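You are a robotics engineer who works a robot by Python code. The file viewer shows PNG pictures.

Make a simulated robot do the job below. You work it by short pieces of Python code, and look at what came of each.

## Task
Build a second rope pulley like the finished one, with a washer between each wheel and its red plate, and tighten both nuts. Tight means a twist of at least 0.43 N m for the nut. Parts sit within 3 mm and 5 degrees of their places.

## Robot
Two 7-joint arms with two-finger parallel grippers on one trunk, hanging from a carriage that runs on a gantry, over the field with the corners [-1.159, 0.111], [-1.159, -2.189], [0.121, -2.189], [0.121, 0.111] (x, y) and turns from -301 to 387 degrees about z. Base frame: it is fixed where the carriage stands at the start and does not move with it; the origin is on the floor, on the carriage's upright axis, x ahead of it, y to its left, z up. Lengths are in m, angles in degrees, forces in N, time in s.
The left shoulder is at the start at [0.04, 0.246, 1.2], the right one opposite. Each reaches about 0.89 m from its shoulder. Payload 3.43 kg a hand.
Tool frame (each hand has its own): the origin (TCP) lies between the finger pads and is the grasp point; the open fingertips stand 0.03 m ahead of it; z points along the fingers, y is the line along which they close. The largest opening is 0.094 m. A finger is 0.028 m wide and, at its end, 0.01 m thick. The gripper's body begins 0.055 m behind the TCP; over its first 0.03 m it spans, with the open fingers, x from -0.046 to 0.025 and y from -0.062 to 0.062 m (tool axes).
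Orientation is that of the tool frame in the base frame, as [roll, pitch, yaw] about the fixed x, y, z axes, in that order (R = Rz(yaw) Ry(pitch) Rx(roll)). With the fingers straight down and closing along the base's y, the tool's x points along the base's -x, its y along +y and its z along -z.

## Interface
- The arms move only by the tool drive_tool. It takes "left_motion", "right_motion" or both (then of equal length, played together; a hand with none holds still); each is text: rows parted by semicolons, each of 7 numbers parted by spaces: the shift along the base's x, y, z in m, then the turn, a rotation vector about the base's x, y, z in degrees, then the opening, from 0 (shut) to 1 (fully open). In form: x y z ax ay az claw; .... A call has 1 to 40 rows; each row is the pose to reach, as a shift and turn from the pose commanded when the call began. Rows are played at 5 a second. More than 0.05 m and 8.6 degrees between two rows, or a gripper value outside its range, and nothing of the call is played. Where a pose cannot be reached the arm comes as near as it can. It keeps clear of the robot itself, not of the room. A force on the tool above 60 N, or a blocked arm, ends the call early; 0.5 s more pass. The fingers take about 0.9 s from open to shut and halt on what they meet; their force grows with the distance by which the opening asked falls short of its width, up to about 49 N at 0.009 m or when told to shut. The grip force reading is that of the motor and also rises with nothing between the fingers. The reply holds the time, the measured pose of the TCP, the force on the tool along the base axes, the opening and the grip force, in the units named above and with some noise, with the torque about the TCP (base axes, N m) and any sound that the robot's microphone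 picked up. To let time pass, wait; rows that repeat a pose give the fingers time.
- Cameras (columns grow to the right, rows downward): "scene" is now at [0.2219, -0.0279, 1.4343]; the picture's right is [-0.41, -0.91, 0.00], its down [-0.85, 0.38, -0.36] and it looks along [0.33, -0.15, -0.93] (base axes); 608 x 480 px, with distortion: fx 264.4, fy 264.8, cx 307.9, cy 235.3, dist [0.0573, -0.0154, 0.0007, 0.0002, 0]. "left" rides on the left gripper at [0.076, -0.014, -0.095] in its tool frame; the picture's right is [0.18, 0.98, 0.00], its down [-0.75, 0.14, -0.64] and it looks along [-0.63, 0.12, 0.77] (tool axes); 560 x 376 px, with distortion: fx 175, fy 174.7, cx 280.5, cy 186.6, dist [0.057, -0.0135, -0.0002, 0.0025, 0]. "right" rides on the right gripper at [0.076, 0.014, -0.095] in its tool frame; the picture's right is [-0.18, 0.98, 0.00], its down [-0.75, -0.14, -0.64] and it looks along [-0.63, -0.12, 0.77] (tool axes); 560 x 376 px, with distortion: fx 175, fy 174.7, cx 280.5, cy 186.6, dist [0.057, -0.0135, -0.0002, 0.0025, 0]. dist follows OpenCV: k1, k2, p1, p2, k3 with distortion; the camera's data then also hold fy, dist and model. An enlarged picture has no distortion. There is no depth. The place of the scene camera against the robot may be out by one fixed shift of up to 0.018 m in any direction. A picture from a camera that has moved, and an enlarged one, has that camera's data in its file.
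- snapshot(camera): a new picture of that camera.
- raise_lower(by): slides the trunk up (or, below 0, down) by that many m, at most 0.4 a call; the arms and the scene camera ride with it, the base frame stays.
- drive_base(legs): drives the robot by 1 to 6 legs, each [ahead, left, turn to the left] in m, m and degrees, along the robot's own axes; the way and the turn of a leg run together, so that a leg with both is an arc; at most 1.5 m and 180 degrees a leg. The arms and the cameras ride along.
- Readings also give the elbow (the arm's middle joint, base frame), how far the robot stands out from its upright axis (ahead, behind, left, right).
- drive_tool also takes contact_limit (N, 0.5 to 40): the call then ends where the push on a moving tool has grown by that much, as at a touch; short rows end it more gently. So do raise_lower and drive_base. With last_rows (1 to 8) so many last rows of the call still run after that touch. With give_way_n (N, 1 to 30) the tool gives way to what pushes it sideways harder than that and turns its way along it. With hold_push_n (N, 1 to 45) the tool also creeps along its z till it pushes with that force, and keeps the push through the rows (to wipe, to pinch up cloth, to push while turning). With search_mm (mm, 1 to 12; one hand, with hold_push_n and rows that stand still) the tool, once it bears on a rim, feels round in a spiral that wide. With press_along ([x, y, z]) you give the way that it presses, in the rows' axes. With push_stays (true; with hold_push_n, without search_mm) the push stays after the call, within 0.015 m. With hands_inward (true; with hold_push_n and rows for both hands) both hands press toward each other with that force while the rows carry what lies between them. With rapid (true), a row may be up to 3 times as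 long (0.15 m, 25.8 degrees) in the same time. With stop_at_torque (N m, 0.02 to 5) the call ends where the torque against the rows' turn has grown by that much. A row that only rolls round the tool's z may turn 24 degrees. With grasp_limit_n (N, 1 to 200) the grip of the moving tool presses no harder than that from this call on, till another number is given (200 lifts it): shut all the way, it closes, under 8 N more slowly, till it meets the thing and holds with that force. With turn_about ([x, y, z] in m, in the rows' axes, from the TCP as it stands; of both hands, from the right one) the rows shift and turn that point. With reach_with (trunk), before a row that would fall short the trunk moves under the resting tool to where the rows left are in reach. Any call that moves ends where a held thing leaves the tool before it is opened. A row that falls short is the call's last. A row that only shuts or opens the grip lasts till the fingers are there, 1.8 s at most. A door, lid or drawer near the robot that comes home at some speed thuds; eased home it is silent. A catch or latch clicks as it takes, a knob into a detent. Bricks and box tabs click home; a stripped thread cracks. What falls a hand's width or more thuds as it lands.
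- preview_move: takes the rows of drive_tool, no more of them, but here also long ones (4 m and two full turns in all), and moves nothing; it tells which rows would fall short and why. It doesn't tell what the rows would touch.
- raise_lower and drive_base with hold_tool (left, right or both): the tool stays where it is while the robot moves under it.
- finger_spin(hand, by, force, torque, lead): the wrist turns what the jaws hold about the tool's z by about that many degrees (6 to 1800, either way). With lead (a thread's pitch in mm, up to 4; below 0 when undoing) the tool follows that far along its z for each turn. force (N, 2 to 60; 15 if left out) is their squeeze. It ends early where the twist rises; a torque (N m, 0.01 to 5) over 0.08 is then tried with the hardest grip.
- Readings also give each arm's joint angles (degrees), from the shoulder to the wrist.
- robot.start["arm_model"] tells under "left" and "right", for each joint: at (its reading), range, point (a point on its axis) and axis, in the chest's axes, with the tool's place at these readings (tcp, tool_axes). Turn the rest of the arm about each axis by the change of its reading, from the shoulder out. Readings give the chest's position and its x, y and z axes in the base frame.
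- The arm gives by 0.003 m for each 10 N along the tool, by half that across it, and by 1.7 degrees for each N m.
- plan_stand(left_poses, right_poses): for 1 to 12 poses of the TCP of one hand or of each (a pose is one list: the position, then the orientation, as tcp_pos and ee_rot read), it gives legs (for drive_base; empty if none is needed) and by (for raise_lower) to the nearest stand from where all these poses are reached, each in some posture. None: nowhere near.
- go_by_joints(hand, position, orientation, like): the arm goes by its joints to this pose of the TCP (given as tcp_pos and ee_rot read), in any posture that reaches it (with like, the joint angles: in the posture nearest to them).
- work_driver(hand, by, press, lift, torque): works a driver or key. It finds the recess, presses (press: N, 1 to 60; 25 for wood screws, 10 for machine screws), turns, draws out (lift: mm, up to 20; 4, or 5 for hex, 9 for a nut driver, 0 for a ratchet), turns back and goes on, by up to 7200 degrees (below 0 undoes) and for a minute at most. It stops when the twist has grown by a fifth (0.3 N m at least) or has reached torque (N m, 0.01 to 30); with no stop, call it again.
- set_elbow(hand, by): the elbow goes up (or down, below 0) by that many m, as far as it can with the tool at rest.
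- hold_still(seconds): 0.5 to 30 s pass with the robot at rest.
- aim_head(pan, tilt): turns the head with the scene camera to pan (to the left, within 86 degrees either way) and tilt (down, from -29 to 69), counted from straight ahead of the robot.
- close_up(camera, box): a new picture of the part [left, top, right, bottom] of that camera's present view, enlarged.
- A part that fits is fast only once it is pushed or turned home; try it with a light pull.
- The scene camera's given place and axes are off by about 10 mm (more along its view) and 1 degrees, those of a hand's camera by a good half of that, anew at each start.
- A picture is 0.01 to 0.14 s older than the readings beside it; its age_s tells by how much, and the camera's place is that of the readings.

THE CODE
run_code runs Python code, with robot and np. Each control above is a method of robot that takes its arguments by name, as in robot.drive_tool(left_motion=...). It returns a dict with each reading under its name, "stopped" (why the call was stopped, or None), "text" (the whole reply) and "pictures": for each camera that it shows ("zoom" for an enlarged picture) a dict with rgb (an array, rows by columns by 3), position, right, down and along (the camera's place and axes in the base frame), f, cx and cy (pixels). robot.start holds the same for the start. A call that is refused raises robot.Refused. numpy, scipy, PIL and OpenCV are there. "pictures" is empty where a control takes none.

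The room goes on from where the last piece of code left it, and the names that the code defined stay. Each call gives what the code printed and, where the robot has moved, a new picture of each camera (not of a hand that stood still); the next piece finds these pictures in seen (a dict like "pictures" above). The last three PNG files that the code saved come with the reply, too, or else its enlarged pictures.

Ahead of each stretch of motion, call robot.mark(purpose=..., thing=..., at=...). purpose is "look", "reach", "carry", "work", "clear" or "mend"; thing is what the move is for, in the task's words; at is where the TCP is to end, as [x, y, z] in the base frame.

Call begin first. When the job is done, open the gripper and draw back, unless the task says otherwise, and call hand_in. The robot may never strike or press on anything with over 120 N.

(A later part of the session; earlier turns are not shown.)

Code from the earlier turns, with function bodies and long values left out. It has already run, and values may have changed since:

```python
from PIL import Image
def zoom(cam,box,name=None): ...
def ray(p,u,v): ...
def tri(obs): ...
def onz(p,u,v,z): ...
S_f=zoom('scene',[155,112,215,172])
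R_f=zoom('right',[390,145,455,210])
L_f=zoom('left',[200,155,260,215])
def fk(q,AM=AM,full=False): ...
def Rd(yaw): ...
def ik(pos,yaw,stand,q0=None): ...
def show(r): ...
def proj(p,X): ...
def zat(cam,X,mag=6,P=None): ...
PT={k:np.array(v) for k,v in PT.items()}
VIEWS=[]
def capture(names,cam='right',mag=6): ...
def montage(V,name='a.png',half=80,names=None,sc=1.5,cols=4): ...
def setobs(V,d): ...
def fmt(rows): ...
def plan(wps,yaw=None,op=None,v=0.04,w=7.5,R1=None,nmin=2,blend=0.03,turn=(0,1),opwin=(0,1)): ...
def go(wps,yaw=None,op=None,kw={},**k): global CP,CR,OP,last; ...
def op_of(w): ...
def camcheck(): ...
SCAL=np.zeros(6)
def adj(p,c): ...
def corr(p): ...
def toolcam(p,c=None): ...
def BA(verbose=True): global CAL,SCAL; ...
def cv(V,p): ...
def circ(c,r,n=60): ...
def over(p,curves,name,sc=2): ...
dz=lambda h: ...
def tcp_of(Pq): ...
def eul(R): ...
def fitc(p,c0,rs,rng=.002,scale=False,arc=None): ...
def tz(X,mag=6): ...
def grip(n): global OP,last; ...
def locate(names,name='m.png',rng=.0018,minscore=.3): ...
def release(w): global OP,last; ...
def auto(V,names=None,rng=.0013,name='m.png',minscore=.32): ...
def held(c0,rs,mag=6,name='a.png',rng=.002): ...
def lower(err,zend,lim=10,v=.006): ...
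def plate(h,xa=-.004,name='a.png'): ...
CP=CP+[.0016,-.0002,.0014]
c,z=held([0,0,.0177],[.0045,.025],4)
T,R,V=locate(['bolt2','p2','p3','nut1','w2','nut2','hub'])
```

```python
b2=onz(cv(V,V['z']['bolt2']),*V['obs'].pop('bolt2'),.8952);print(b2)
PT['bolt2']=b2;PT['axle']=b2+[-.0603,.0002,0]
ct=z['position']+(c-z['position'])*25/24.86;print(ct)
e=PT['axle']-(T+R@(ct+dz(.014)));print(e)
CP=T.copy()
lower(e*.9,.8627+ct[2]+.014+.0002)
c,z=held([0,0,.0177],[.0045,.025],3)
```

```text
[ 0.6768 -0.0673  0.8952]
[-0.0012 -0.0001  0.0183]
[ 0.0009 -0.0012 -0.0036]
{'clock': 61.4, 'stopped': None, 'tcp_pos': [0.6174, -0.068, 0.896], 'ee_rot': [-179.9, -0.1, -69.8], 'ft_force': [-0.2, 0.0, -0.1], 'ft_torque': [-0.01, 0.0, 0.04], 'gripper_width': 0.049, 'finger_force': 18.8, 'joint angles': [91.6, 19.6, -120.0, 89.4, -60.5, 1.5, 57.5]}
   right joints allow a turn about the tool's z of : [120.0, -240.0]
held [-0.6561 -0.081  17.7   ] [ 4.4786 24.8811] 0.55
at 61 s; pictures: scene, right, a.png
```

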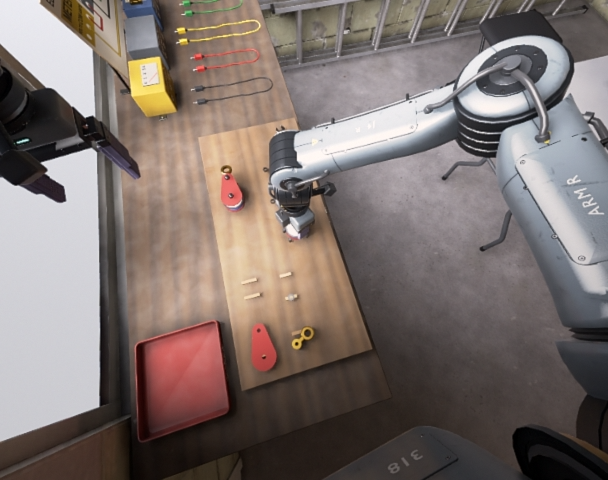

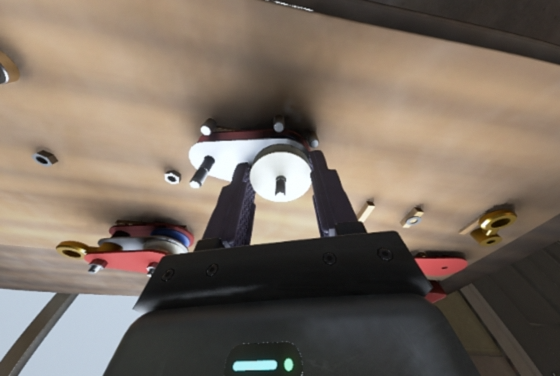

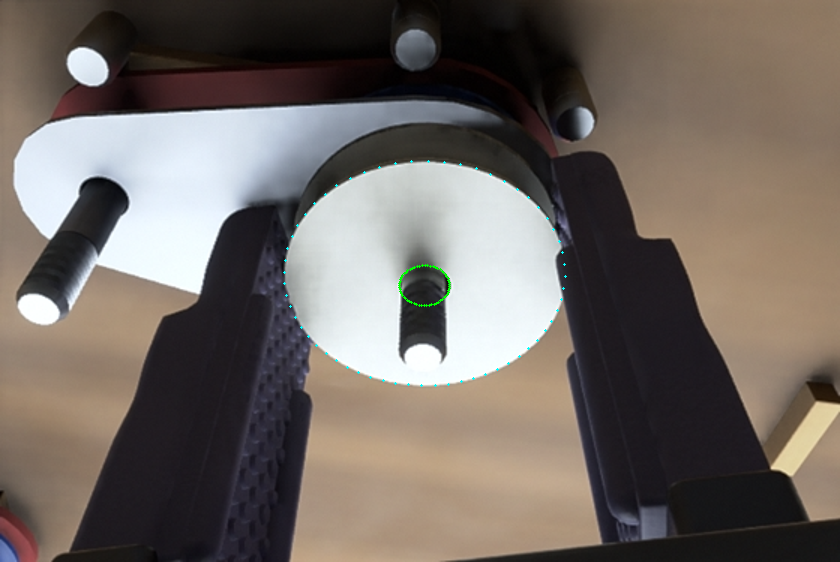

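```python
robot.mark(purpose='clear',thing='white wheel',at=[.617,-.067,.94])
release(.059)
zf=zat('right',[.79,.083,.87],4);Image.fromarray(zf['rgb']).resize((1120,752)).save('b.png')
def bolts(names,ref,**k):
    T,R,V=locate(ref,**k);W=capture(names);W['d']=V['d'];auto(W,rng=.002,name='n.png');VIEWS.pop()
    for n in W['obs']:
        PT[n]=onz(cv(W,W['z'][n]),*W['obs'][n],.8952);print(n,PT[n])
    return T,R,V
T,R,V=bolts(['axle','bolt2'],['p2','p3','nut1','nut2','w2','hub'])
robot.mark(purpose='reach',thing='washer',at=[.4412,-.0073,.8725])
go([[CP[0],CP[1],.955],[.4412,-.0073,.94],[.4412,-.0073,.895]],op=op_of(.027),yaw=-90,opwin=(.3,.8),turn=(.25,.85),blend=.025)
c,z=held([0,0,.895-.8463],[.0043,.008],6)
Image.fromarray(zf['rgb']).resize((1120,752)).save('b.png')
```

```text
{'clock': 62.1, 'stopped': None, 'tcp_pos': [0.6174, -0.0679, 0.8959], 'ee_rot': [-179.9, -0.1, -69.8], 'ft_force': [-0.1, 0.2, -0.2], 'ft_torque': [0.0, -0.03, 0.0], 'gripper_width': 0.0589, 'finger_force': 0.0, 'joint angles': [91.5, 19.6, -120.0, 89.4, -60.5, 1.5, 57.5]}
   left_mean force : [-0.32, 0.05, 0.27]
   right_mean force : [-0.02, -0.03, -0.46]
   right joints allow a turn about the tool's z of : [120.0, -240.0]
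view 15 ['p2', 'p3', 'nut1', 'nut2', 'w2', 'hub']
p2 [ 0.3 -0.6] [3.46] 0.5  | p3 [ 0.3 -0.4] [3.67] 0.53  | nut1 [ 0.4 -0.6] [4.21] 0.81  | nut2 [ 0.5 -0.7] [4.26] 0.71  | w2 [ 0.6 -0.8] [7.96 4.28] 0.44  | hub [ 0.7 -0.7] [ 4.47 10.93] 0.46  | 
res {'p2': 0.6, 'p3': 1.4, 'nut1': 0.2, 'nut2': 0.6, 'w2': 0.7, 'hub': 0.3} TCP [ 0.6169 -0.0689  0.8954] [-179.83   -0.05  -69.84] CP [ 0.6166 -0.0682  0.8952]
view 16 ['axle', 'bolt2']
axle [0.4 0.3] [3.] 0.51  | bolt2 [0.1 0.1] [3.02] 0.64  | 
axle [ 0.6169 -0.0669  0.8952]
bolt2 [ 0.677  -0.0672  0.8952]
{'clock': 64.6, 'stopped': None, 'tcp_pos': [0.4416, -0.0066, 0.8974], 'ee_rot': [-179.8, -0.2, -89.9], 'ft_force': [-0.2, -0.1, 0.4], 'ft_torque': [-0.01, -0.01, -0.01], 'gripper_width': 0.0272, 'finger_force': 0.2, 'joint angles': [87.1, 11.4, -115.2, 112.9, -67.3, -12.5, 107.3]}
   right joints allow a turn about the tool's z of : [70.0, -290.0]
held [ 0.7116  0.0575 48.7   ] [4.2635 7.9322] 0.61
at 65 s; pictures: scene, right, n.png, a.png, b.png
```

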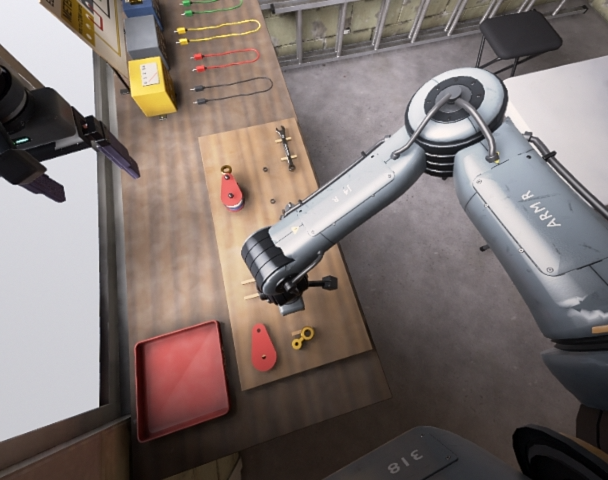

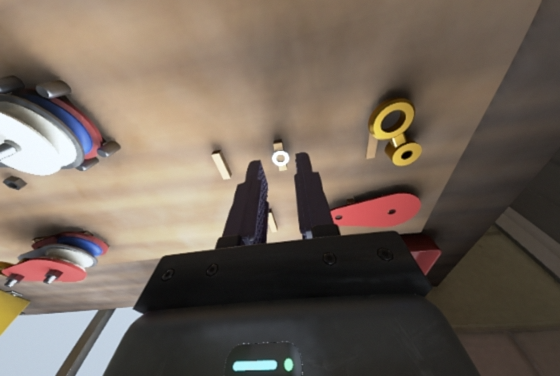

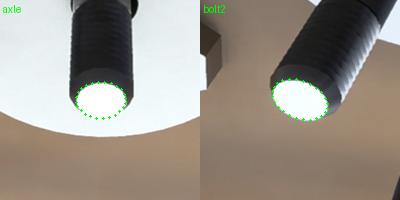

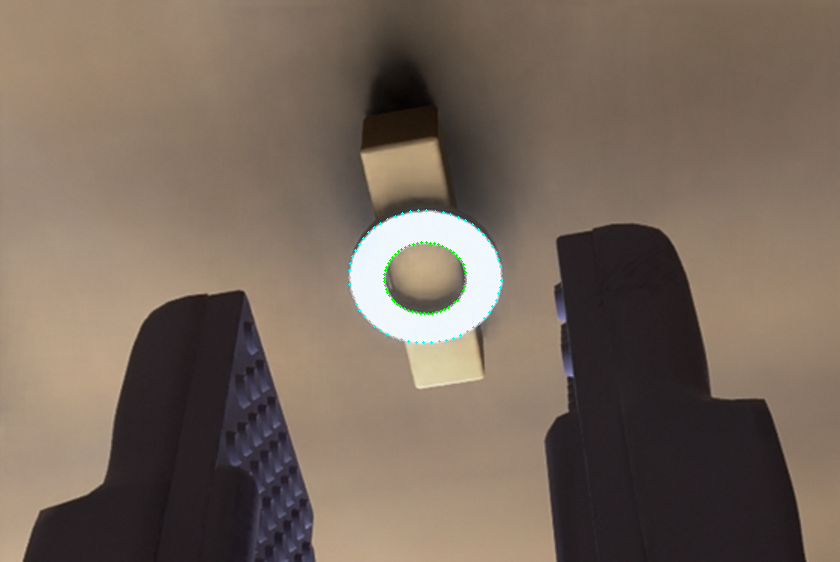

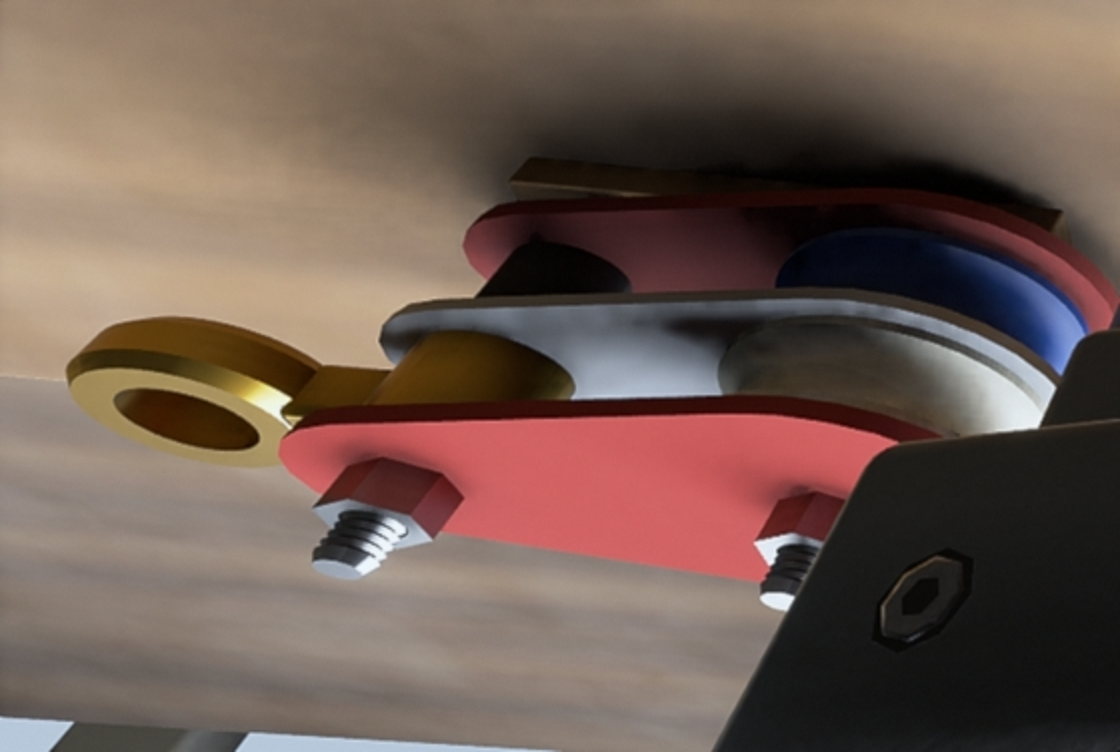

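```python
T,R,V=locate(['w2','hub','redA','redB'])
zr=cv(V,zat('right',[.343,-.015,.849],4));RINGV=[zr]
cr,rr,s=fitc(zr,[.348,-.0245,.8487],[.009],rng=.003,scale=True);print('ring',cr,rr,s,np.degrees(np.arctan2(*(cr-PT['hub'])[1::-1])),np.linalg.norm((cr-PT['hub'])[:2]))
over(zr,[circ(cr,rr[0]),circ(PT['hub'],.011)],'c.png',1.5)
CP=T.copy()
go([[.4412,-.0073,.886],[.4412,-.0073,.8722]],v=.02)
c,z=held([0,0,.026],[.0043,.008],6,'b.png')
assert np.abs(c[:2]).max()<.002
grip(15)
robot.mark(purpose='carry',thing='washer',at=[.6169,-.067,.908])
go([[CP[0],CP[1],.93],[.6169,-.067,.953],[.6169,-.067,.928]],yaw=-80,turn=(.2,.85))
c,z=held([0,0,.026],[.0043,.008],6)
T,R,V=bolts(['bolt2'],['p2','p3','nut1','nut2','hub'])
print('world err',PT['axle']-(T+R@c))
over(z,[circ(c,.008),circ(R.T@(PT['axle']-T),.003),circ(R.T@(PT['axle']-dz(.0185)-T),.025),circ(R.T@(PT['axle']-dz(.0185)-T),.0045)],'a.png',1.5)
over(zr,[circ(cr,rr[0]),circ(PT['hub'],.011)],'c.png',1.5)
```

```text
view 16 ['w2', 'hub', 'redA', 'redB']
w2 [ 0.2 -0.9] [8.  4.3] 0.59  | hub [ 0.3 -1.1] [ 4.5  10.99] 0.65  | redA [ 0.2 -1.3] [4.42] 0.61  | redB [ 0.1 -1.2] [4.43] 0.62  | 
res {'w2': 0.4, 'hub': 0.3, 'redA': 0.2, 'redB': 0.1} TCP [ 0.441  -0.0072  0.8966] [-179.85   -0.18  -89.83] CP [ 0.4412 -0.0073  0.895 ]
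ring [ 0.3478 -0.0244  0.8487] [0.0089] 0.6862288525059542 -63.309073068484246 0.03489172299628593
{'clock': 65.5, 'stopped': None, 'tcp_pos': [0.4411, -0.0077, 0.8712], 'ee_rot': [-179.8, -0.2, -89.9], 'ft_force': [-0.7, 0.1, 0.0], 'ft_torque': [0.01, 0.01, -0.01], 'gripper_width': 0.0272, 'finger_force': 0.0, 'joint angles': [84.4, 11.0, -117.0, 110.2, -65.4, -14.8, 105.1]}
   right joints allow a turn about the tool's z of : [70.0, -290.0]
held [-1.6355 -0.595  26.    ] [4.3285 8.053 ] 0.62
{'clock': 67.0, 'stopped': None, 'tcp_pos': [0.4411, -0.0077, 0.8711], 'ee_rot': [-179.8, -0.2, -89.9], 'ft_force': [0.6, 0.5, -0.3], 'ft_torque': [-0.02, 0.0, 0.0], 'gripper_width': 0.0154, 'finger_force': 13.1, 'joint angles': [84.4, 11.0, -117.0, 110.2, -65.4, -14.8, 105.0]}
   left_mean force : [0.06, -0.14, 0.03]
   right_mean force : [0.36, 0.02, -0.07]
   right joints allow a turn about the tool's z of : [70.0, -290.0]
{'clock': 69.2, 'stopped': None, 'tcp_pos': [0.6184, -0.068, 0.9272], 'ee_rot': [179.9, 0.0, -80.1], 'ft_force': [0.7, 0.1, 0.3], 'ft_torque': [0.03, 0.03, -0.02], 'gripper_width': 0.0154, 'finger_force': 12.1, 'joint angles': [94.4, 20.6, -117.8, 91.5, -63.6, 3.5, 68.6]}
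   right joints allow a turn about the tool's z of : [110.0, -250.0]
held [-1.8895 -0.2623 26.    ] [4.3135 8.0251] 0.49
view 17 ['p2', 'p3', 'nut1', 'nut2', 'hub']
p2 [0.2 0.3] [3.53] 0.72  | p3 [0.2 0.3] [3.54] 0.7  | nut1 [0.5 0.7] [4.21] 0.84  | nut2 [1.4 0.8] [4.25] 0.72  | hub [ 1.1 -0.2] [ 4.46 10.91] 0.49  | 
res {'p2': 0.1, 'p3': 0.3, 'nut1': 0.6, 'nut2': 0.7, 'hub': 0.6} TCP [ 0.6185 -0.0671  0.9263] [179.94   0.09 -80.11] CP [ 0.6169 -0.067   0.928 ]
view 18 ['bolt2']
bolt2 [-0.   0.1] [3.03] 0.68  | 
bolt2 [ 0.6769 -0.0672  0.8952]
world err [-0.0016 -0.0017 -0.0051]
at 69 s; pictures: scene, right, n.png, a.png, c.png
```

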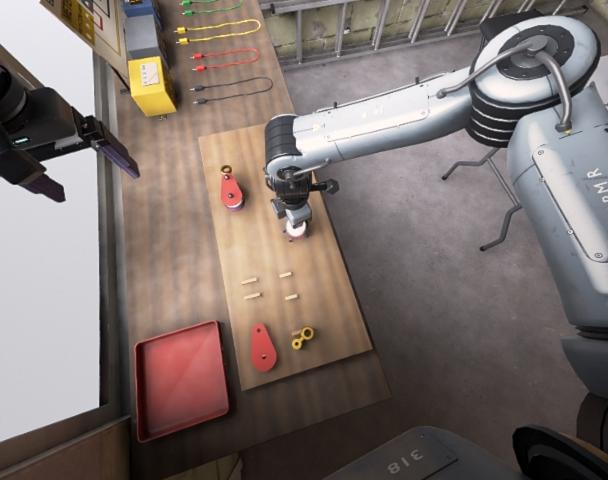

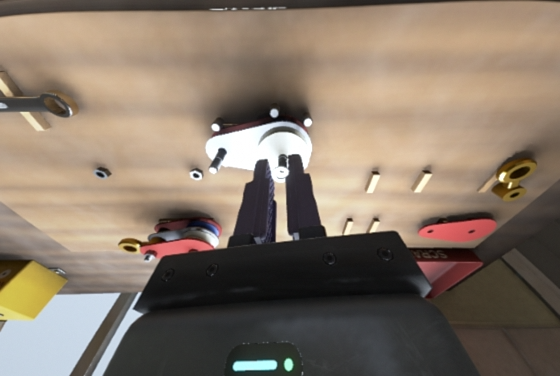

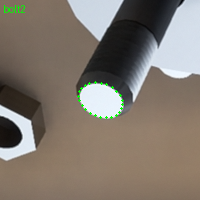

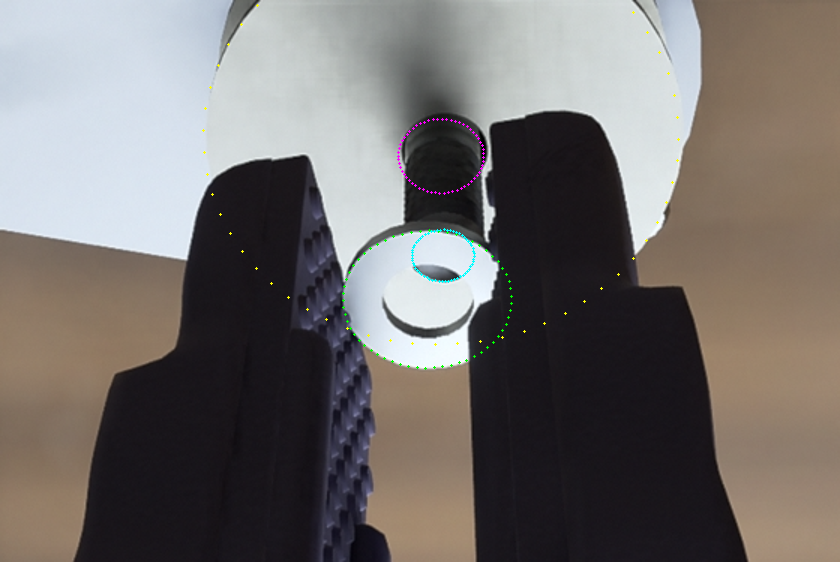

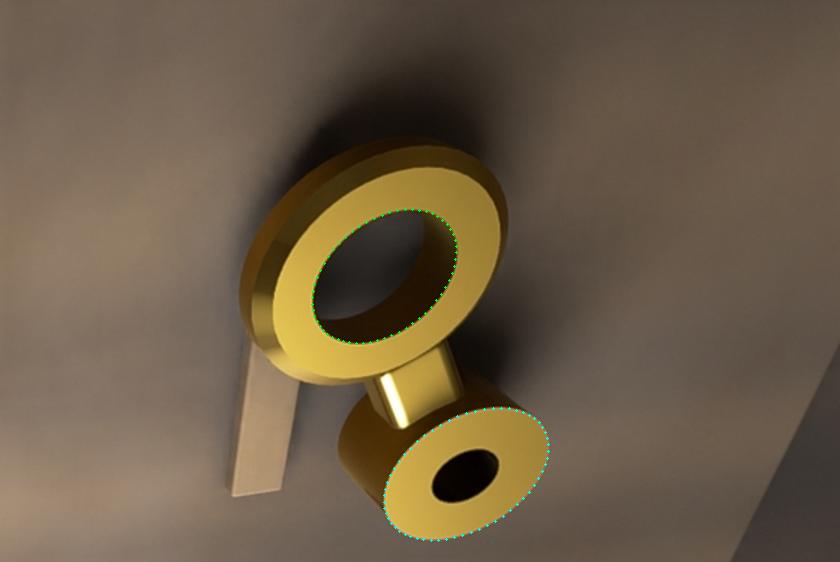

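```python
CP=T.copy()
lower([-.0014,-.0013],.908,lim=6,v=.005)
c,z=held([0,0,.026],[.0043,.008],5)
```

```text
{'clock': 70.7, 'stopped': None, 'tcp_pos': [0.617, -0.0684, 0.9084], 'ee_rot': [-180.0, 0.0, -80.1], 'ft_force': [-0.6, -0.5, -0.4], 'ft_torque': [-0.01, 0.03, 0.02], 'gripper_width': 0.0154, 'finger_force': 12.4, 'joint angles': [92.5, 20.4, -118.4, 90.5, -62.4, 2.1, 68.0]}
   right joints allow a turn about the tool's z of : [110.0, -250.0]
held [-1.3959 -0.4895 26.    ] [4.1306 7.6849] 0.38
at 71 s; pictures: scene, right, a.png
```

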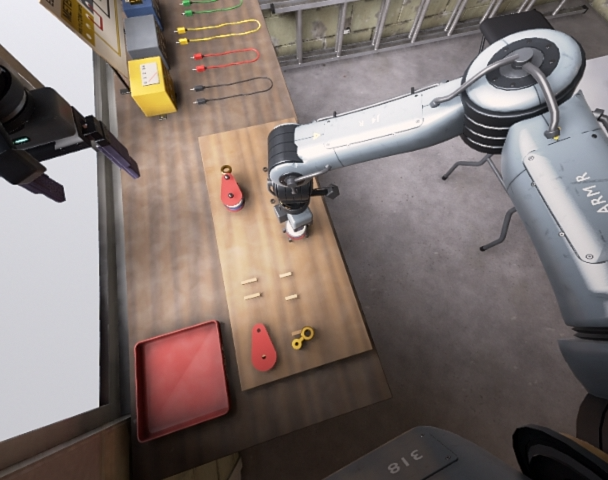

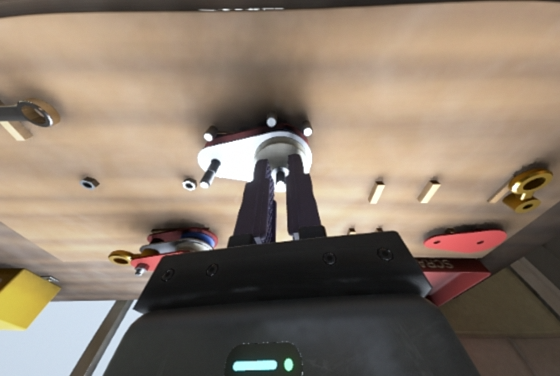

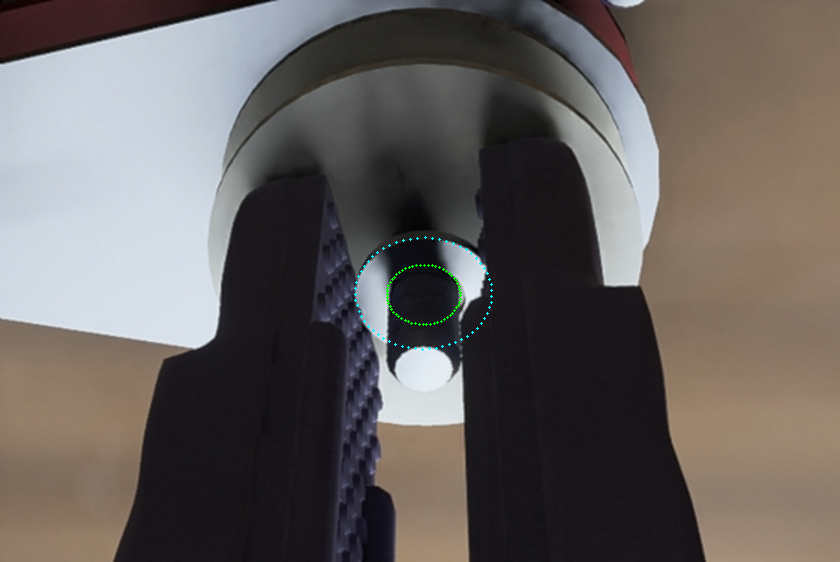

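```python
robot.mark(purpose='clear',thing='washer',at=[.617,-.067,.945])
release(.028)
zw=zat('right',PT['axle']-dz(.018),5)
T,R,V=bolts(['axle','bolt2'],['p2','p3','nut1','nut2','hub'])
for p in (adj(S_f,SCAL),corr(L_f),corr(R_f)):
    a=fitc(p,PT['finA'],.003)[0];b=fitc(p,PT['finB'],.003)[0];cr_,rr,s=fitc(p,[.8415,.0825,.8742],[.009],rng=.003)
    print(a,b,cr_,s,np.degrees(np.arctan2(*(cr_-b)[1::-1])),np.degrees(np.arctan2(*(b-a)[1::-1])))
robot.mark(purpose='reach',thing='eye',at=[.3322,.0068,.8728])
go([[CP[0],CP[1],.955],[.3322,.0068,.94],[.3322,.0068,.90]],op=op_of(.034),yaw=-63.3,opwin=(.3,.4),turn=(.25,.85),blend=.023)
T,R,V=locate(['hub','redA','redB'])
c,z=held([0,0,T[2]-.8525],[.0045,.011],6,None);cr,z=held([.035,0,T[2]-.8487],[.009],3,None)
over(z,[circ(c,.011),circ(cr,.009)],'a.png',1.5);Image.fromarray(zw['rgb']).save('b.png')
```

```text
{'clock': 71.5, 'stopped': None, 'tcp_pos': [0.6171, -0.0684, 0.9084], 'ee_rot': [-180.0, 0.0, -80.1], 'ft_force': [-0.6, 0.4, -0.8], 'ft_torque': [0.01, -0.01, 0.0], 'gripper_width': 0.0283, 'finger_force': 0.1, 'joint angles': [92.4, 20.4, -118.4, 90.5, -62.4, 2.1, 68.0]}
   left_mean force : [0.02, 0.26, -0.05]
   right_mean force : [-0.2, -0.15, -0.02]
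   right joints allow a turn about the tool's z of : [110.0, -250.0]
view 18 ['p2', 'p3', 'nut1', 'nut2', 'hub']
p2 [-0.2 -0.4] [3.56] 0.72  | p3 [ 0.  -0.4] [3.54] 0.63  | nut1 [0.6 0.3] [4.21] 0.85  | nut2 [1.5 0.3] [4.27] 0.7  | hub [-1.6 -0.4] [ 4.5  11.01] 0.48  | 
res {'p2': 0.2, 'p3': 0.2, 'nut1': 0.3, 'nut2': 0.3, 'hub': 0.6} TCP [ 0.6165 -0.0688  0.9085] [179.99   0.06 -80.16] CP [ 0.6171 -0.0684  0.908 ]
view 19 ['axle', 'bolt2']
axle [-0.2 -0.1] [3.] 0.55  | bolt2 [-0.1 -0. ] [3.04] 0.66  | 
axle [ 0.6167 -0.067   0.8952]
bolt2 [ 0.6768 -0.0672  0.8952]
[0.7458 0.0832 0.8945] [0.8057 0.0831 0.8947] [0.8413 0.0832 0.8742] 0.3959591563961455 0.16002881376755962 -0.06049757069830828
[0.7455 0.0803 0.8945] [0.8038 0.0812 0.8947] [0.8379 0.0786 0.8742] 0.3302227595553541 -4.326357666009896 0.920823584511548
[0.7478 0.0842 0.8945] [0.8044 0.0801 0.8947] [0.8436 0.0846 0.8742] 0.5471548198309537 6.563288085898195 -4.16130241532348
{'clock': 74.6, 'stopped': None, 'tcp_pos': [0.3308, 0.007, 0.901], 'ee_rot': [-180.0, -0.1, -63.2], 'ft_force': [0.2, 0.6, -0.5], 'ft_torque': [-0.02, -0.02, 0.0], 'gripper_width': 0.0342, 'finger_force': 0.1, 'joint angles': [87.7, -1.5, -118.6, 123.5, -67.0, -17.2, 103.1]}
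   right joints allow a turn about the tool's z of : [70.0, -280.0]
view 19 ['hub', 'redA', 'redB']
hub [-0.   0.6] [ 4.52 11.05] 0.73  | redA [-0.5  0.7] [4.24] 0.51  | redB [0.1 1. ] [4.47] 0.62  | 
res {'hub': 0.7, 'redA': 1.9, 'redB': 0.5} TCP [0.3315 0.0056 0.9004] [-179.98   -0.17  -63.18] CP [0.3322 0.0068 0.9   ]
held [-0.8951 -1.2038 47.8531] [ 4.5124 11.0304] 0.74
held [34.0855 -1.2537 51.6531] [8.836] 0.71
at 75 s; pictures: scene, right, m.png, a.png, b.png
```

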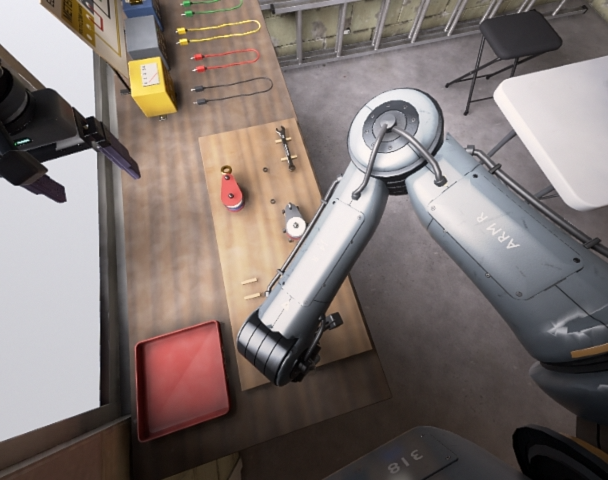

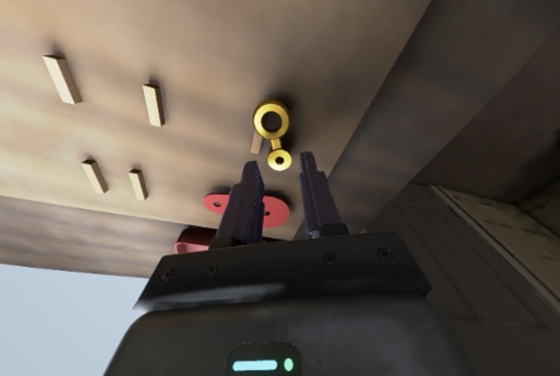

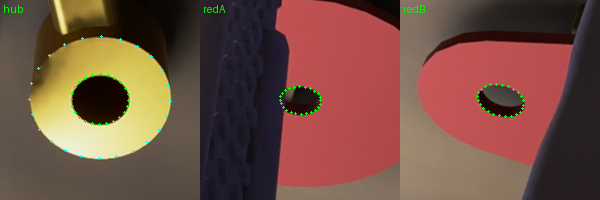

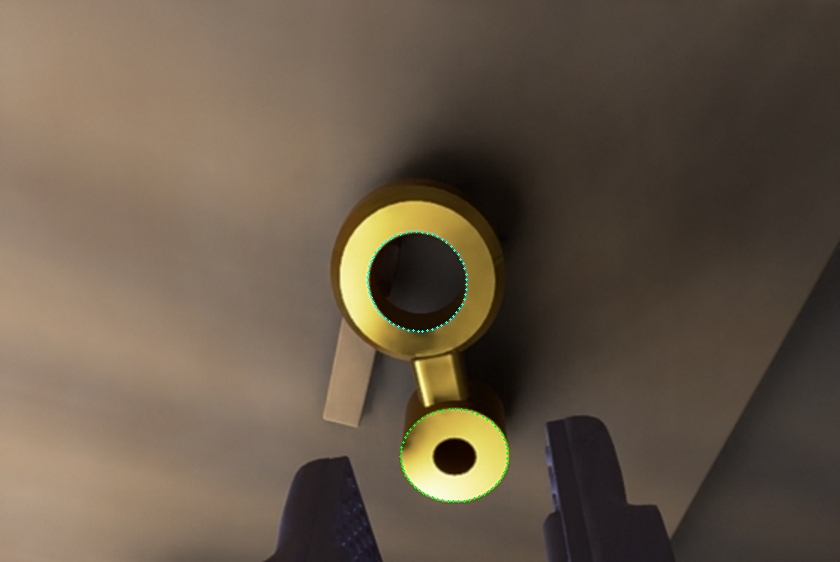

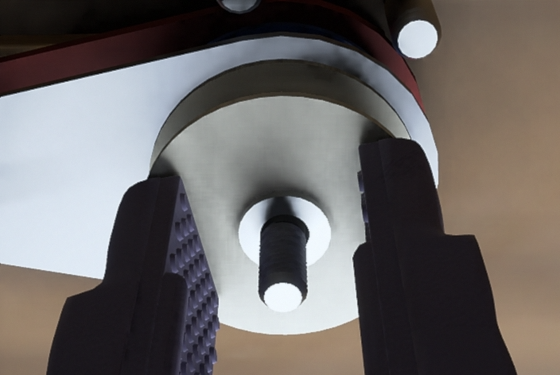

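```python
CP=(T+CP)/2
go([[.3322,.0068,.888],[.3322,.0068,.8728]],v=.02)
c,z=held([0,0,.0203],[.0045,.011],5,'b.png')
assert np.abs(c[:2]).max()<.002
grip(30)
robot.mark(purpose='carry',thing='eye',at=[.6768,-.0672,.899])
go([[CP[0],CP[1],.94],[.56,-.045,.958],[.6768,-.0672,.958],[.6768,-.0672,.937]],yaw=0,turn=(.1,.92),w=8.4)
c,z=held([0,0,.0203],[.0045,.011],6,None);cr,z=held([.035,0,.0241],[.0089],3,None)
print('eye dir in tool',np.degrees(np.arctan2(*(cr-c)[1::-1])))
T,R,V=locate(['axle','p3','p4','nut1'])
print('world err',PT['bolt2']-(T+R@(c+dz(.0156))))
over(z,[circ(c,.011),circ(cr,.009),circ(R.T@(PT['bolt2']-T),.003),circ(R.T@(PT['bolt2']-dz(.0327)-T),.016)],'a.png',1.5)
```

```text
{'clock': 75.4, 'stopped': None, 'tcp_pos': [0.3329, 0.0081, 0.8743], 'ee_rot': [-179.9, -0.1, -63.2], 'ft_force': [-0.3, 0.2, 1.0], 'ft_torque': [-0.03, -0.02, -0.01], 'gripper_width': 0.0342, 'finger_force': 0.1, 'joint angles': [84.6, -1.9, -121.3, 120.0, -65.0, -19.8, 100.1]}
   right joints allow a turn about the tool's z of : [70.0, -280.0]
held [ 0.9274  0.006  20.3   ] [ 4.4592 10.9003] 0.74
{'clock': 76.5, 'stopped': None, 'tcp_pos': [0.3331, 0.008, 0.8741], 'ee_rot': [-179.9, -0.1, -63.2], 'ft_force': [-0.2, -0.1, 0.2], 'ft_torque': [0.04, 0.02, 0.03], 'gripper_width': 0.0212, 'finger_force': 28.3, 'joint angles': [84.6, -1.9, -121.3, 120.0, -65.0, -19.9, 100.1]}
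   left_mean force : [-0.09, 0.0, -0.11]
   right_mean force : [0.11, 0.08, -0.03]
   right joints allow a turn about the tool's z of : [70.0, -280.0]
{'clock': 80.0, 'stopped': None, 'tcp_pos': [0.6763, -0.0662, 0.9354], 'ee_rot': [179.9, -0.1, 0.1], 'ft_force': [-0.3, 0.9, -0.5], 'ft_torque': [0.0, 0.04, -0.02], 'gripper_width': 0.0212, 'finger_force': 27.6, 'joint angles': [99.4, 14.2, -127.4, 79.8, -56.7, 14.7, -15.2]}
   right joints allow a turn about the tool's z of : [200.0, -170.0]
held [ 0.7561  0.0196 20.3   ] [ 4.4493 10.8761] 0.43
held [35.347   0.0749 24.1   ] [8.8211] 0.51
eye dir in tool 0.09172108927072217
view 20 ['axle', 'p3', 'p4', 'nut1']
axle [ 0.2 -0.6] [2.63] 0.31 DROP | p3 [ 0.1 -1.3] [3.32] 0.2 DROP | p4 [-1.2 -0.5] [3.6] 0.14 DROP | nut1 [-0.3 -1.3] [4.24] 0.73  | 
res {'nut1': 0.3} TCP [ 0.6769 -0.0668  0.9357] [-179.99   -0.11    0.02] CP [ 0.6768 -0.0672  0.937 ]
world err [-0.0009 -0.0004 -0.0046]
at 80 s; pictures: scene, right, b.png, m.png, a.png
```

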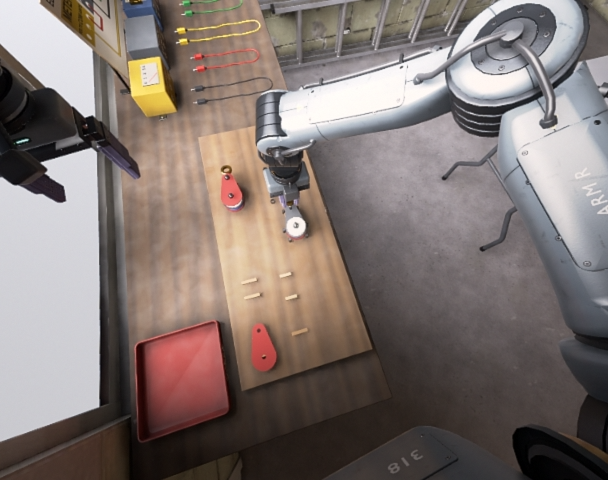

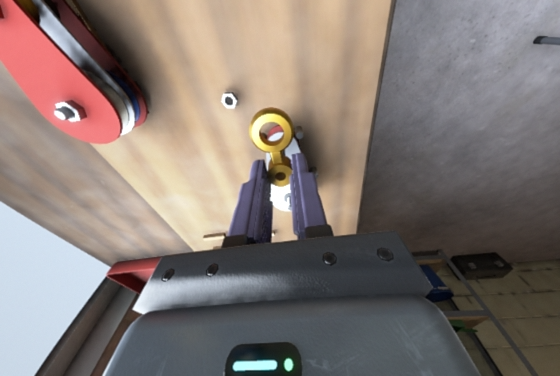

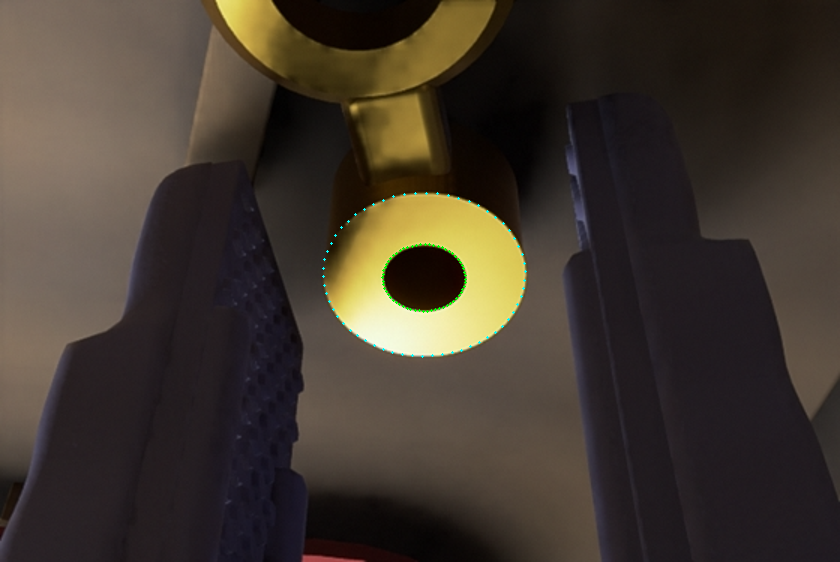

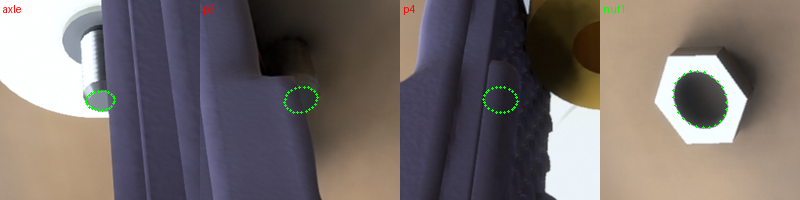

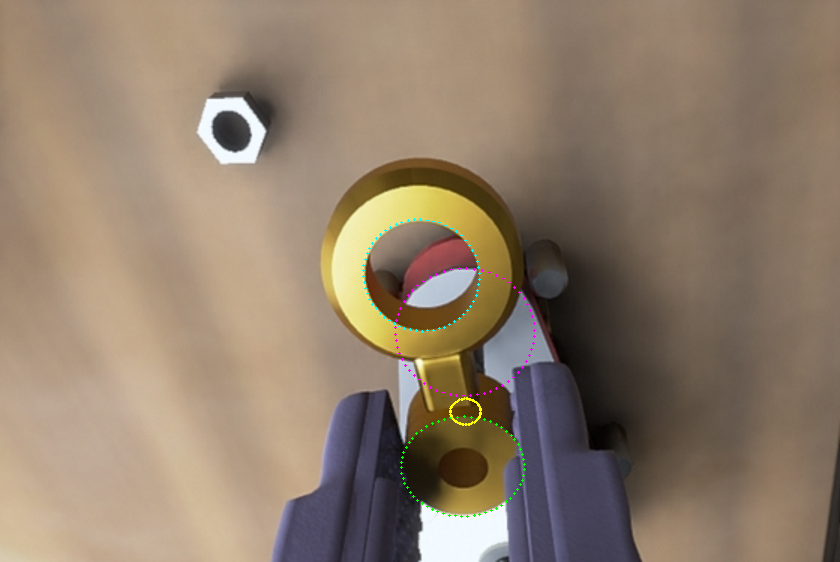

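```python
CP=T.copy()
lower([-.0002,-.0004],.8992,lim=7,v=.006)
c,z=held([0,0,.0214],[.0045,.011],6,None);cr,z=held([.035,0,.0252],[.0089],2.5,None)
over(z,[circ(c,.011),circ(cr,.009)],'a.png',1.5)
```

```text
{'clock': 82.1, 'stopped': None, 'tcp_pos': [0.6752, -0.067, 0.9016], 'ee_rot': [179.9, -0.1, 0.1], 'ft_force': [-0.2, -0.8, -0.8], 'ft_torque': [-0.01, 0.06, 0.0], 'gripper_width': 0.0212, 'finger_force': 28.5, 'joint angles': [94.5, 13.6, -126.5, 76.3, -56.2, 12.0, -17.2]}
   right joints allow a turn about the tool's z of : [200.0, -160.0]
held [-0.0113 -0.1193 21.4   ] [ 4.4877 10.97  ] 0.35
held [34.9524 -0.0795 25.2   ] [8.8942] 0.48
at 82 s; pictures: scene, right, a.png
```

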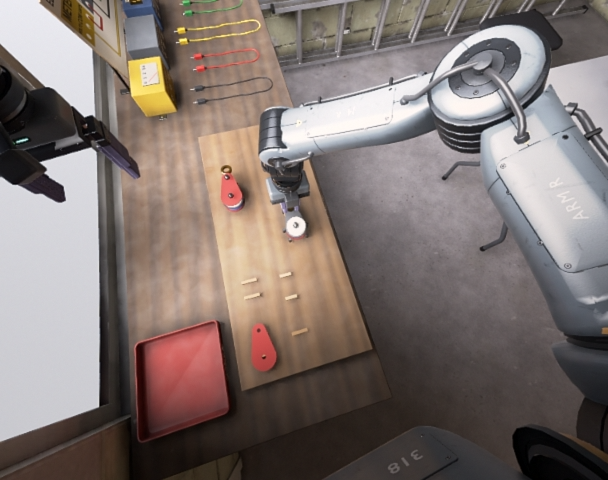

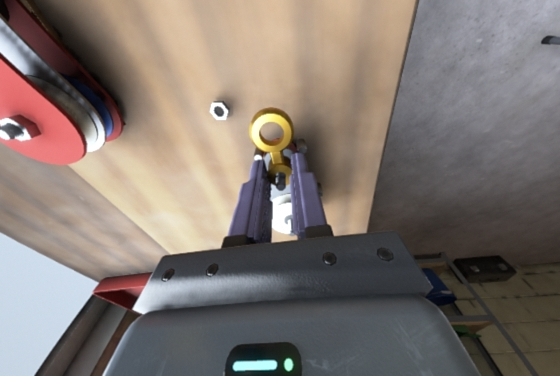

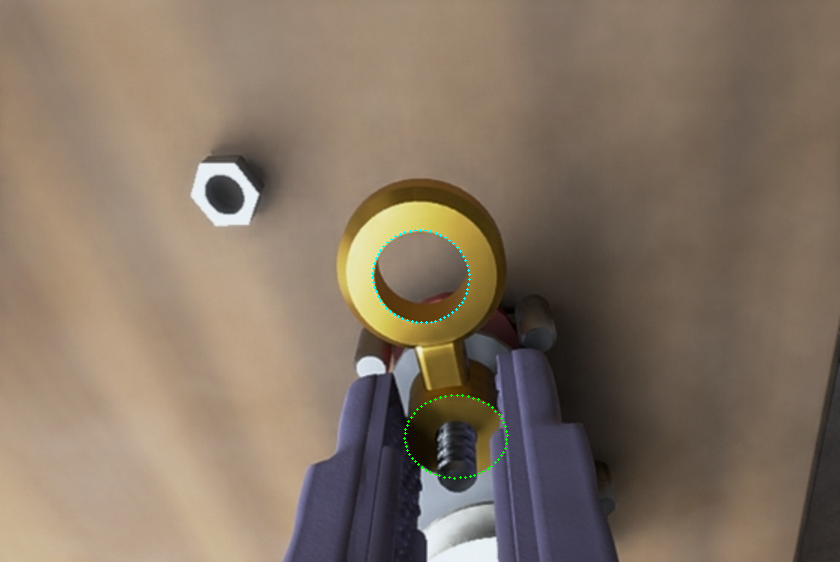

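```python
xy=CP[:2].copy()
go([CP-dz(.0025)],kw=dict(contact_limit=3));CP[:2]=xy
robot.mark(purpose='clear',thing='eye',at=[.677,-.067,.945])
release(.034)
c,z=held([0,0,.0214],[.0045,.011],6,None);cr,ze=held([.035,0,.0252],[.0089],2.5,None)
print('eye dir in tool',np.degrees(np.arctan2(*(cr-c)[1::-1])))
ime=over(ze,[circ(c,.011),circ(cr,.009)],None,1.5)
T,R,V=bolts(['axle','bolt2'],['nut1'])
robot.mark(purpose='reach',thing='red plate',at=[.329,.0878,.8715])
go([[CP[0],CP[1],.96],[.56,-.015,.96],[.329,.0878,.945],[.329,.0878,.90]],op=op_of(.074),opwin=(.25,.8),blend=.024)
T,R,V=locate(['redA','redB'])
ime.save('b.png')
```

```text
{'clock': 83.2, 'stopped': "stopped in row 2 (right hand): the force on the tool changed by as much as was asked; the commanded pose now lies on the row's line, as far along as the tool got", 'tcp_pos': [0.675, -0.0673, 0.8997], 'ee_rot': [179.9, -0.1, 0.1], 'ft_force': [0.4, 0.3, 0.0], 'ft_torque': [-0.02, 0.02, 0.03], 'gripper_width': 0.0212, 'finger_force': 28.1, 'joint angles': [94.3, 13.6, -126.6, 76.2, -56.1, 12.0, -17.3]}
   right joints allow a turn about the tool's z of : [200.0, -160.0]
   stopped in row 2 (right hand) : the force on the tool changed by as much as was asked; the commanded pose now lies on the row's line, as far along as the tool got
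{'clock': 84.0, 'stopped': None, 'tcp_pos': [0.675, -0.0673, 0.8997], 'ee_rot': [179.9, -0.1, 0.1], 'ft_force': [0.1, -0.2, -0.2], 'ft_torque': [0.0, 0.01, 0.01], 'gripper_width': 0.0339, 'finger_force': 0.0, 'joint angles': [94.3, 13.6, -126.6, 76.2, -56.1, 12.0, -17.3]}
   left_mean force : [0.15, -0.19, -0.06]
   right_mean force : [-0.22, -0.17, -0.21]
   right joints allow a turn about the tool's z of : [200.0, -160.0]
held [ 0.6675 -0.0629 21.4   ] [ 4.6124 11.2747] 0.44
held [36.5911  0.299  25.2   ] [8.8616] 0.54
eye dir in tool 0.5771966113145649
view 21 ['nut1']
nut1 [-1.3  0.5] [4.25] 0.72  | 
res {'nut1': 0.2} TCP [ 0.676  -0.067   0.8991] [-179.99   -0.21    0.06] CP [ 0.6767 -0.0672  0.8997]
view 22 ['axle', 'bolt2']
axle [ 1.2 -0.1] [2.93] 0.4  | bolt2 [ 0.3 -0. ] [2.98] 0.45  | 
axle [ 0.6179 -0.0671  0.8952]
bolt2 [ 0.6771 -0.0672  0.8952]
{'clock': 87.8, 'stopped': None, 'tcp_pos': [0.3286, 0.0887, 0.901], 'ee_rot': [179.7, -0.1, -0.1], 'ft_force': [-0.5, -0.8, 0.2], 'ft_torque': [-0.02, -0.02, -0.04], 'gripper_width': 0.0741, 'finger_force': 0.1, 'joint angles': [88.3, -13.6, -116.2, 109.6, -66.3, -9.8, 39.5]}
   right joints allow a turn about the tool's z of : [130.0, -220.0]
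view 22 ['redA', 'redB']
redA [ 0.1 -0.3] [4.5] 0.46  | redB [ 0.4 -0.4] [4.54] 0.55  | 
res {'redA': 0.4, 'redB': 0.4} TCP [0.3284 0.0885 0.8998] [179.79  -0.15  -0.17] CP [0.329  0.0878 0.9   ]
at 88 s; pictures: scene, right, n.png, m.png, b.png
```

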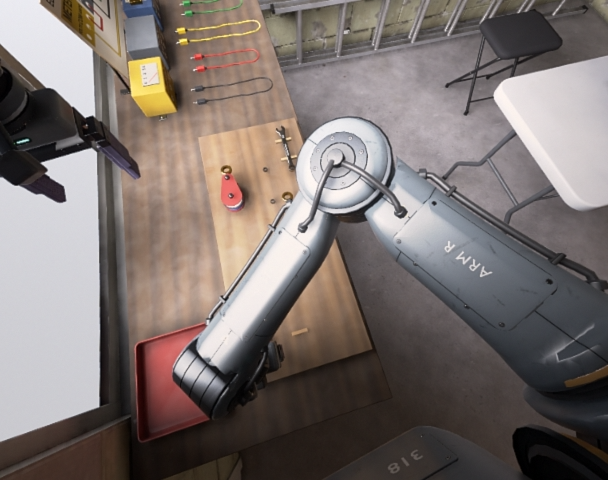

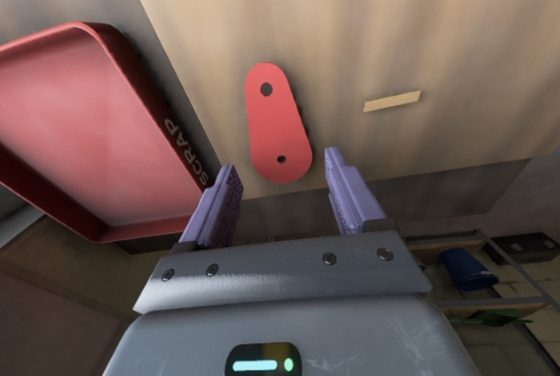

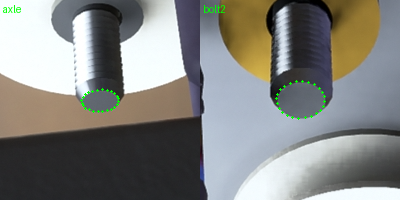

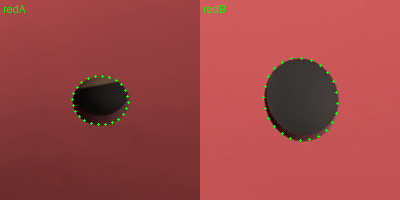

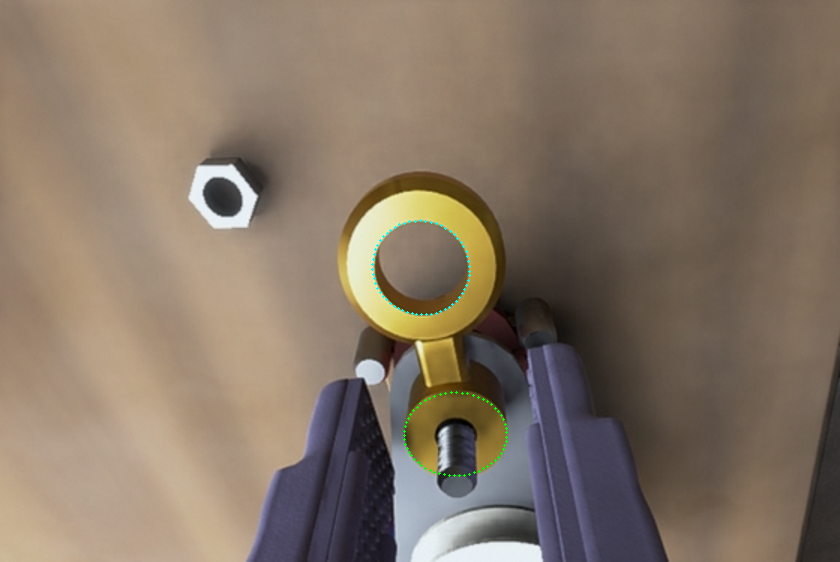

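```python
CP=(T+CP)/2
go([[.329,.0878,.888],[.329,.0878,.8712]],v=.02)
ca,cb,z=plate(.0238,-.003,'b.png')
assert abs(ca[1])<.002 and abs(ca[0]+.003)<.003
grip(45)
robot.mark(purpose='carry',thing='red plate',at=[.62,-.067,.906])
go([[CP[0],CP[1],.93],[.52,-.015,.95],[.6202,-.0671,.95],[.6202,-.0671,.929]])
ca,cb,z=plate(.0238,-.003)
T,R,V=locate(['nut1','p3'])
b2,zb=held([.057,0,T[2]-.8952],[.003],6,'c.png')
print('bolt2 world',T+R@b2,'holeB',T+R@cb,'holeA',T+R@ca,'axle',PT['axle'])
```

```text
{'clock': 88.5, 'stopped': None, 'tcp_pos': [0.3295, 0.0877, 0.8709], 'ee_rot': [179.8, -0.1, -0.2], 'ft_force': [0.6, -0.3, 0.5], 'ft_torque': [0.03, 0.03, -0.02], 'gripper_width': 0.0741, 'finger_force': 0.2, 'joint angles': [84.2, -13.5, -118.6, 106.2, -65.3, -12.7, 36.4]}
   right joints allow a turn about the tool's z of : [140.0, -210.0]
held [-4.1349  0.1795 23.8   ] [4.5231] 0.45
held [56.3074 -0.0225 23.8   ] [4.5552] 0.55
sep 0.06044260962667338
{'clock': 89.8, 'stopped': None, 'tcp_pos': [0.3297, 0.088, 0.8711], 'ee_rot': [179.7, -0.1, -0.2], 'ft_force': [-0.3, -0.7, 0.6], 'ft_torque': [-0.08, 0.02, 0.02], 'gripper_width': 0.0566, 'finger_force': 49.1, 'joint angles': [84.2, -13.6, -118.6, 106.1, -65.4, -12.7, 36.4]}
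   left_mean force : [-0.11, 0.15, 0.01]
   right_mean force : [-0.06, -0.03, 0.03]
   right joints allow a turn about the tool's z of : [140.0, -210.0]
{'clock': 93.0, 'stopped': None, 'tcp_pos': [0.6183, -0.0672, 0.9292], 'ee_rot': [179.8, -0.1, -0.1], 'ft_force': [0.1, -0.6, -0.5], 'ft_torque': [0.01, 0.0, -0.03], 'gripper_width': 0.0566, 'finger_force': 49.0, 'joint angles': [97.1, 19.2, -121.6, 92.1, -60.8, 5.5, -9.5]}
   right joints allow a turn about the tool's z of : [190.0, -170.0]
held [-3.948  -0.2174 23.8   ] [4.5839] 0.59
held [56.3396  0.1724 23.8   ] [4.5657] 0.51
sep 0.060288876889143306
view 23 ['p3']
p3 [-1.1 -0.3] [3.43] 0.31 DROP | 
res {} TCP [ 0.6189 -0.0668  0.9293] [179.8    0.01  -0.14] CP [ 0.6202 -0.0671  0.929 ]
held [55.8233  0.353  34.0622] [2.7047] 0.37
bolt2 world [ 0.6747 -0.0675  0.8952] holeB [ 0.6753 -0.0672  0.9055] holeA [ 0.615  -0.0667  0.9055] axle [ 0.6179 -0.0671  0.8952]
at 93 s; pictures: scene, right, a.png, m.png, c.png
```

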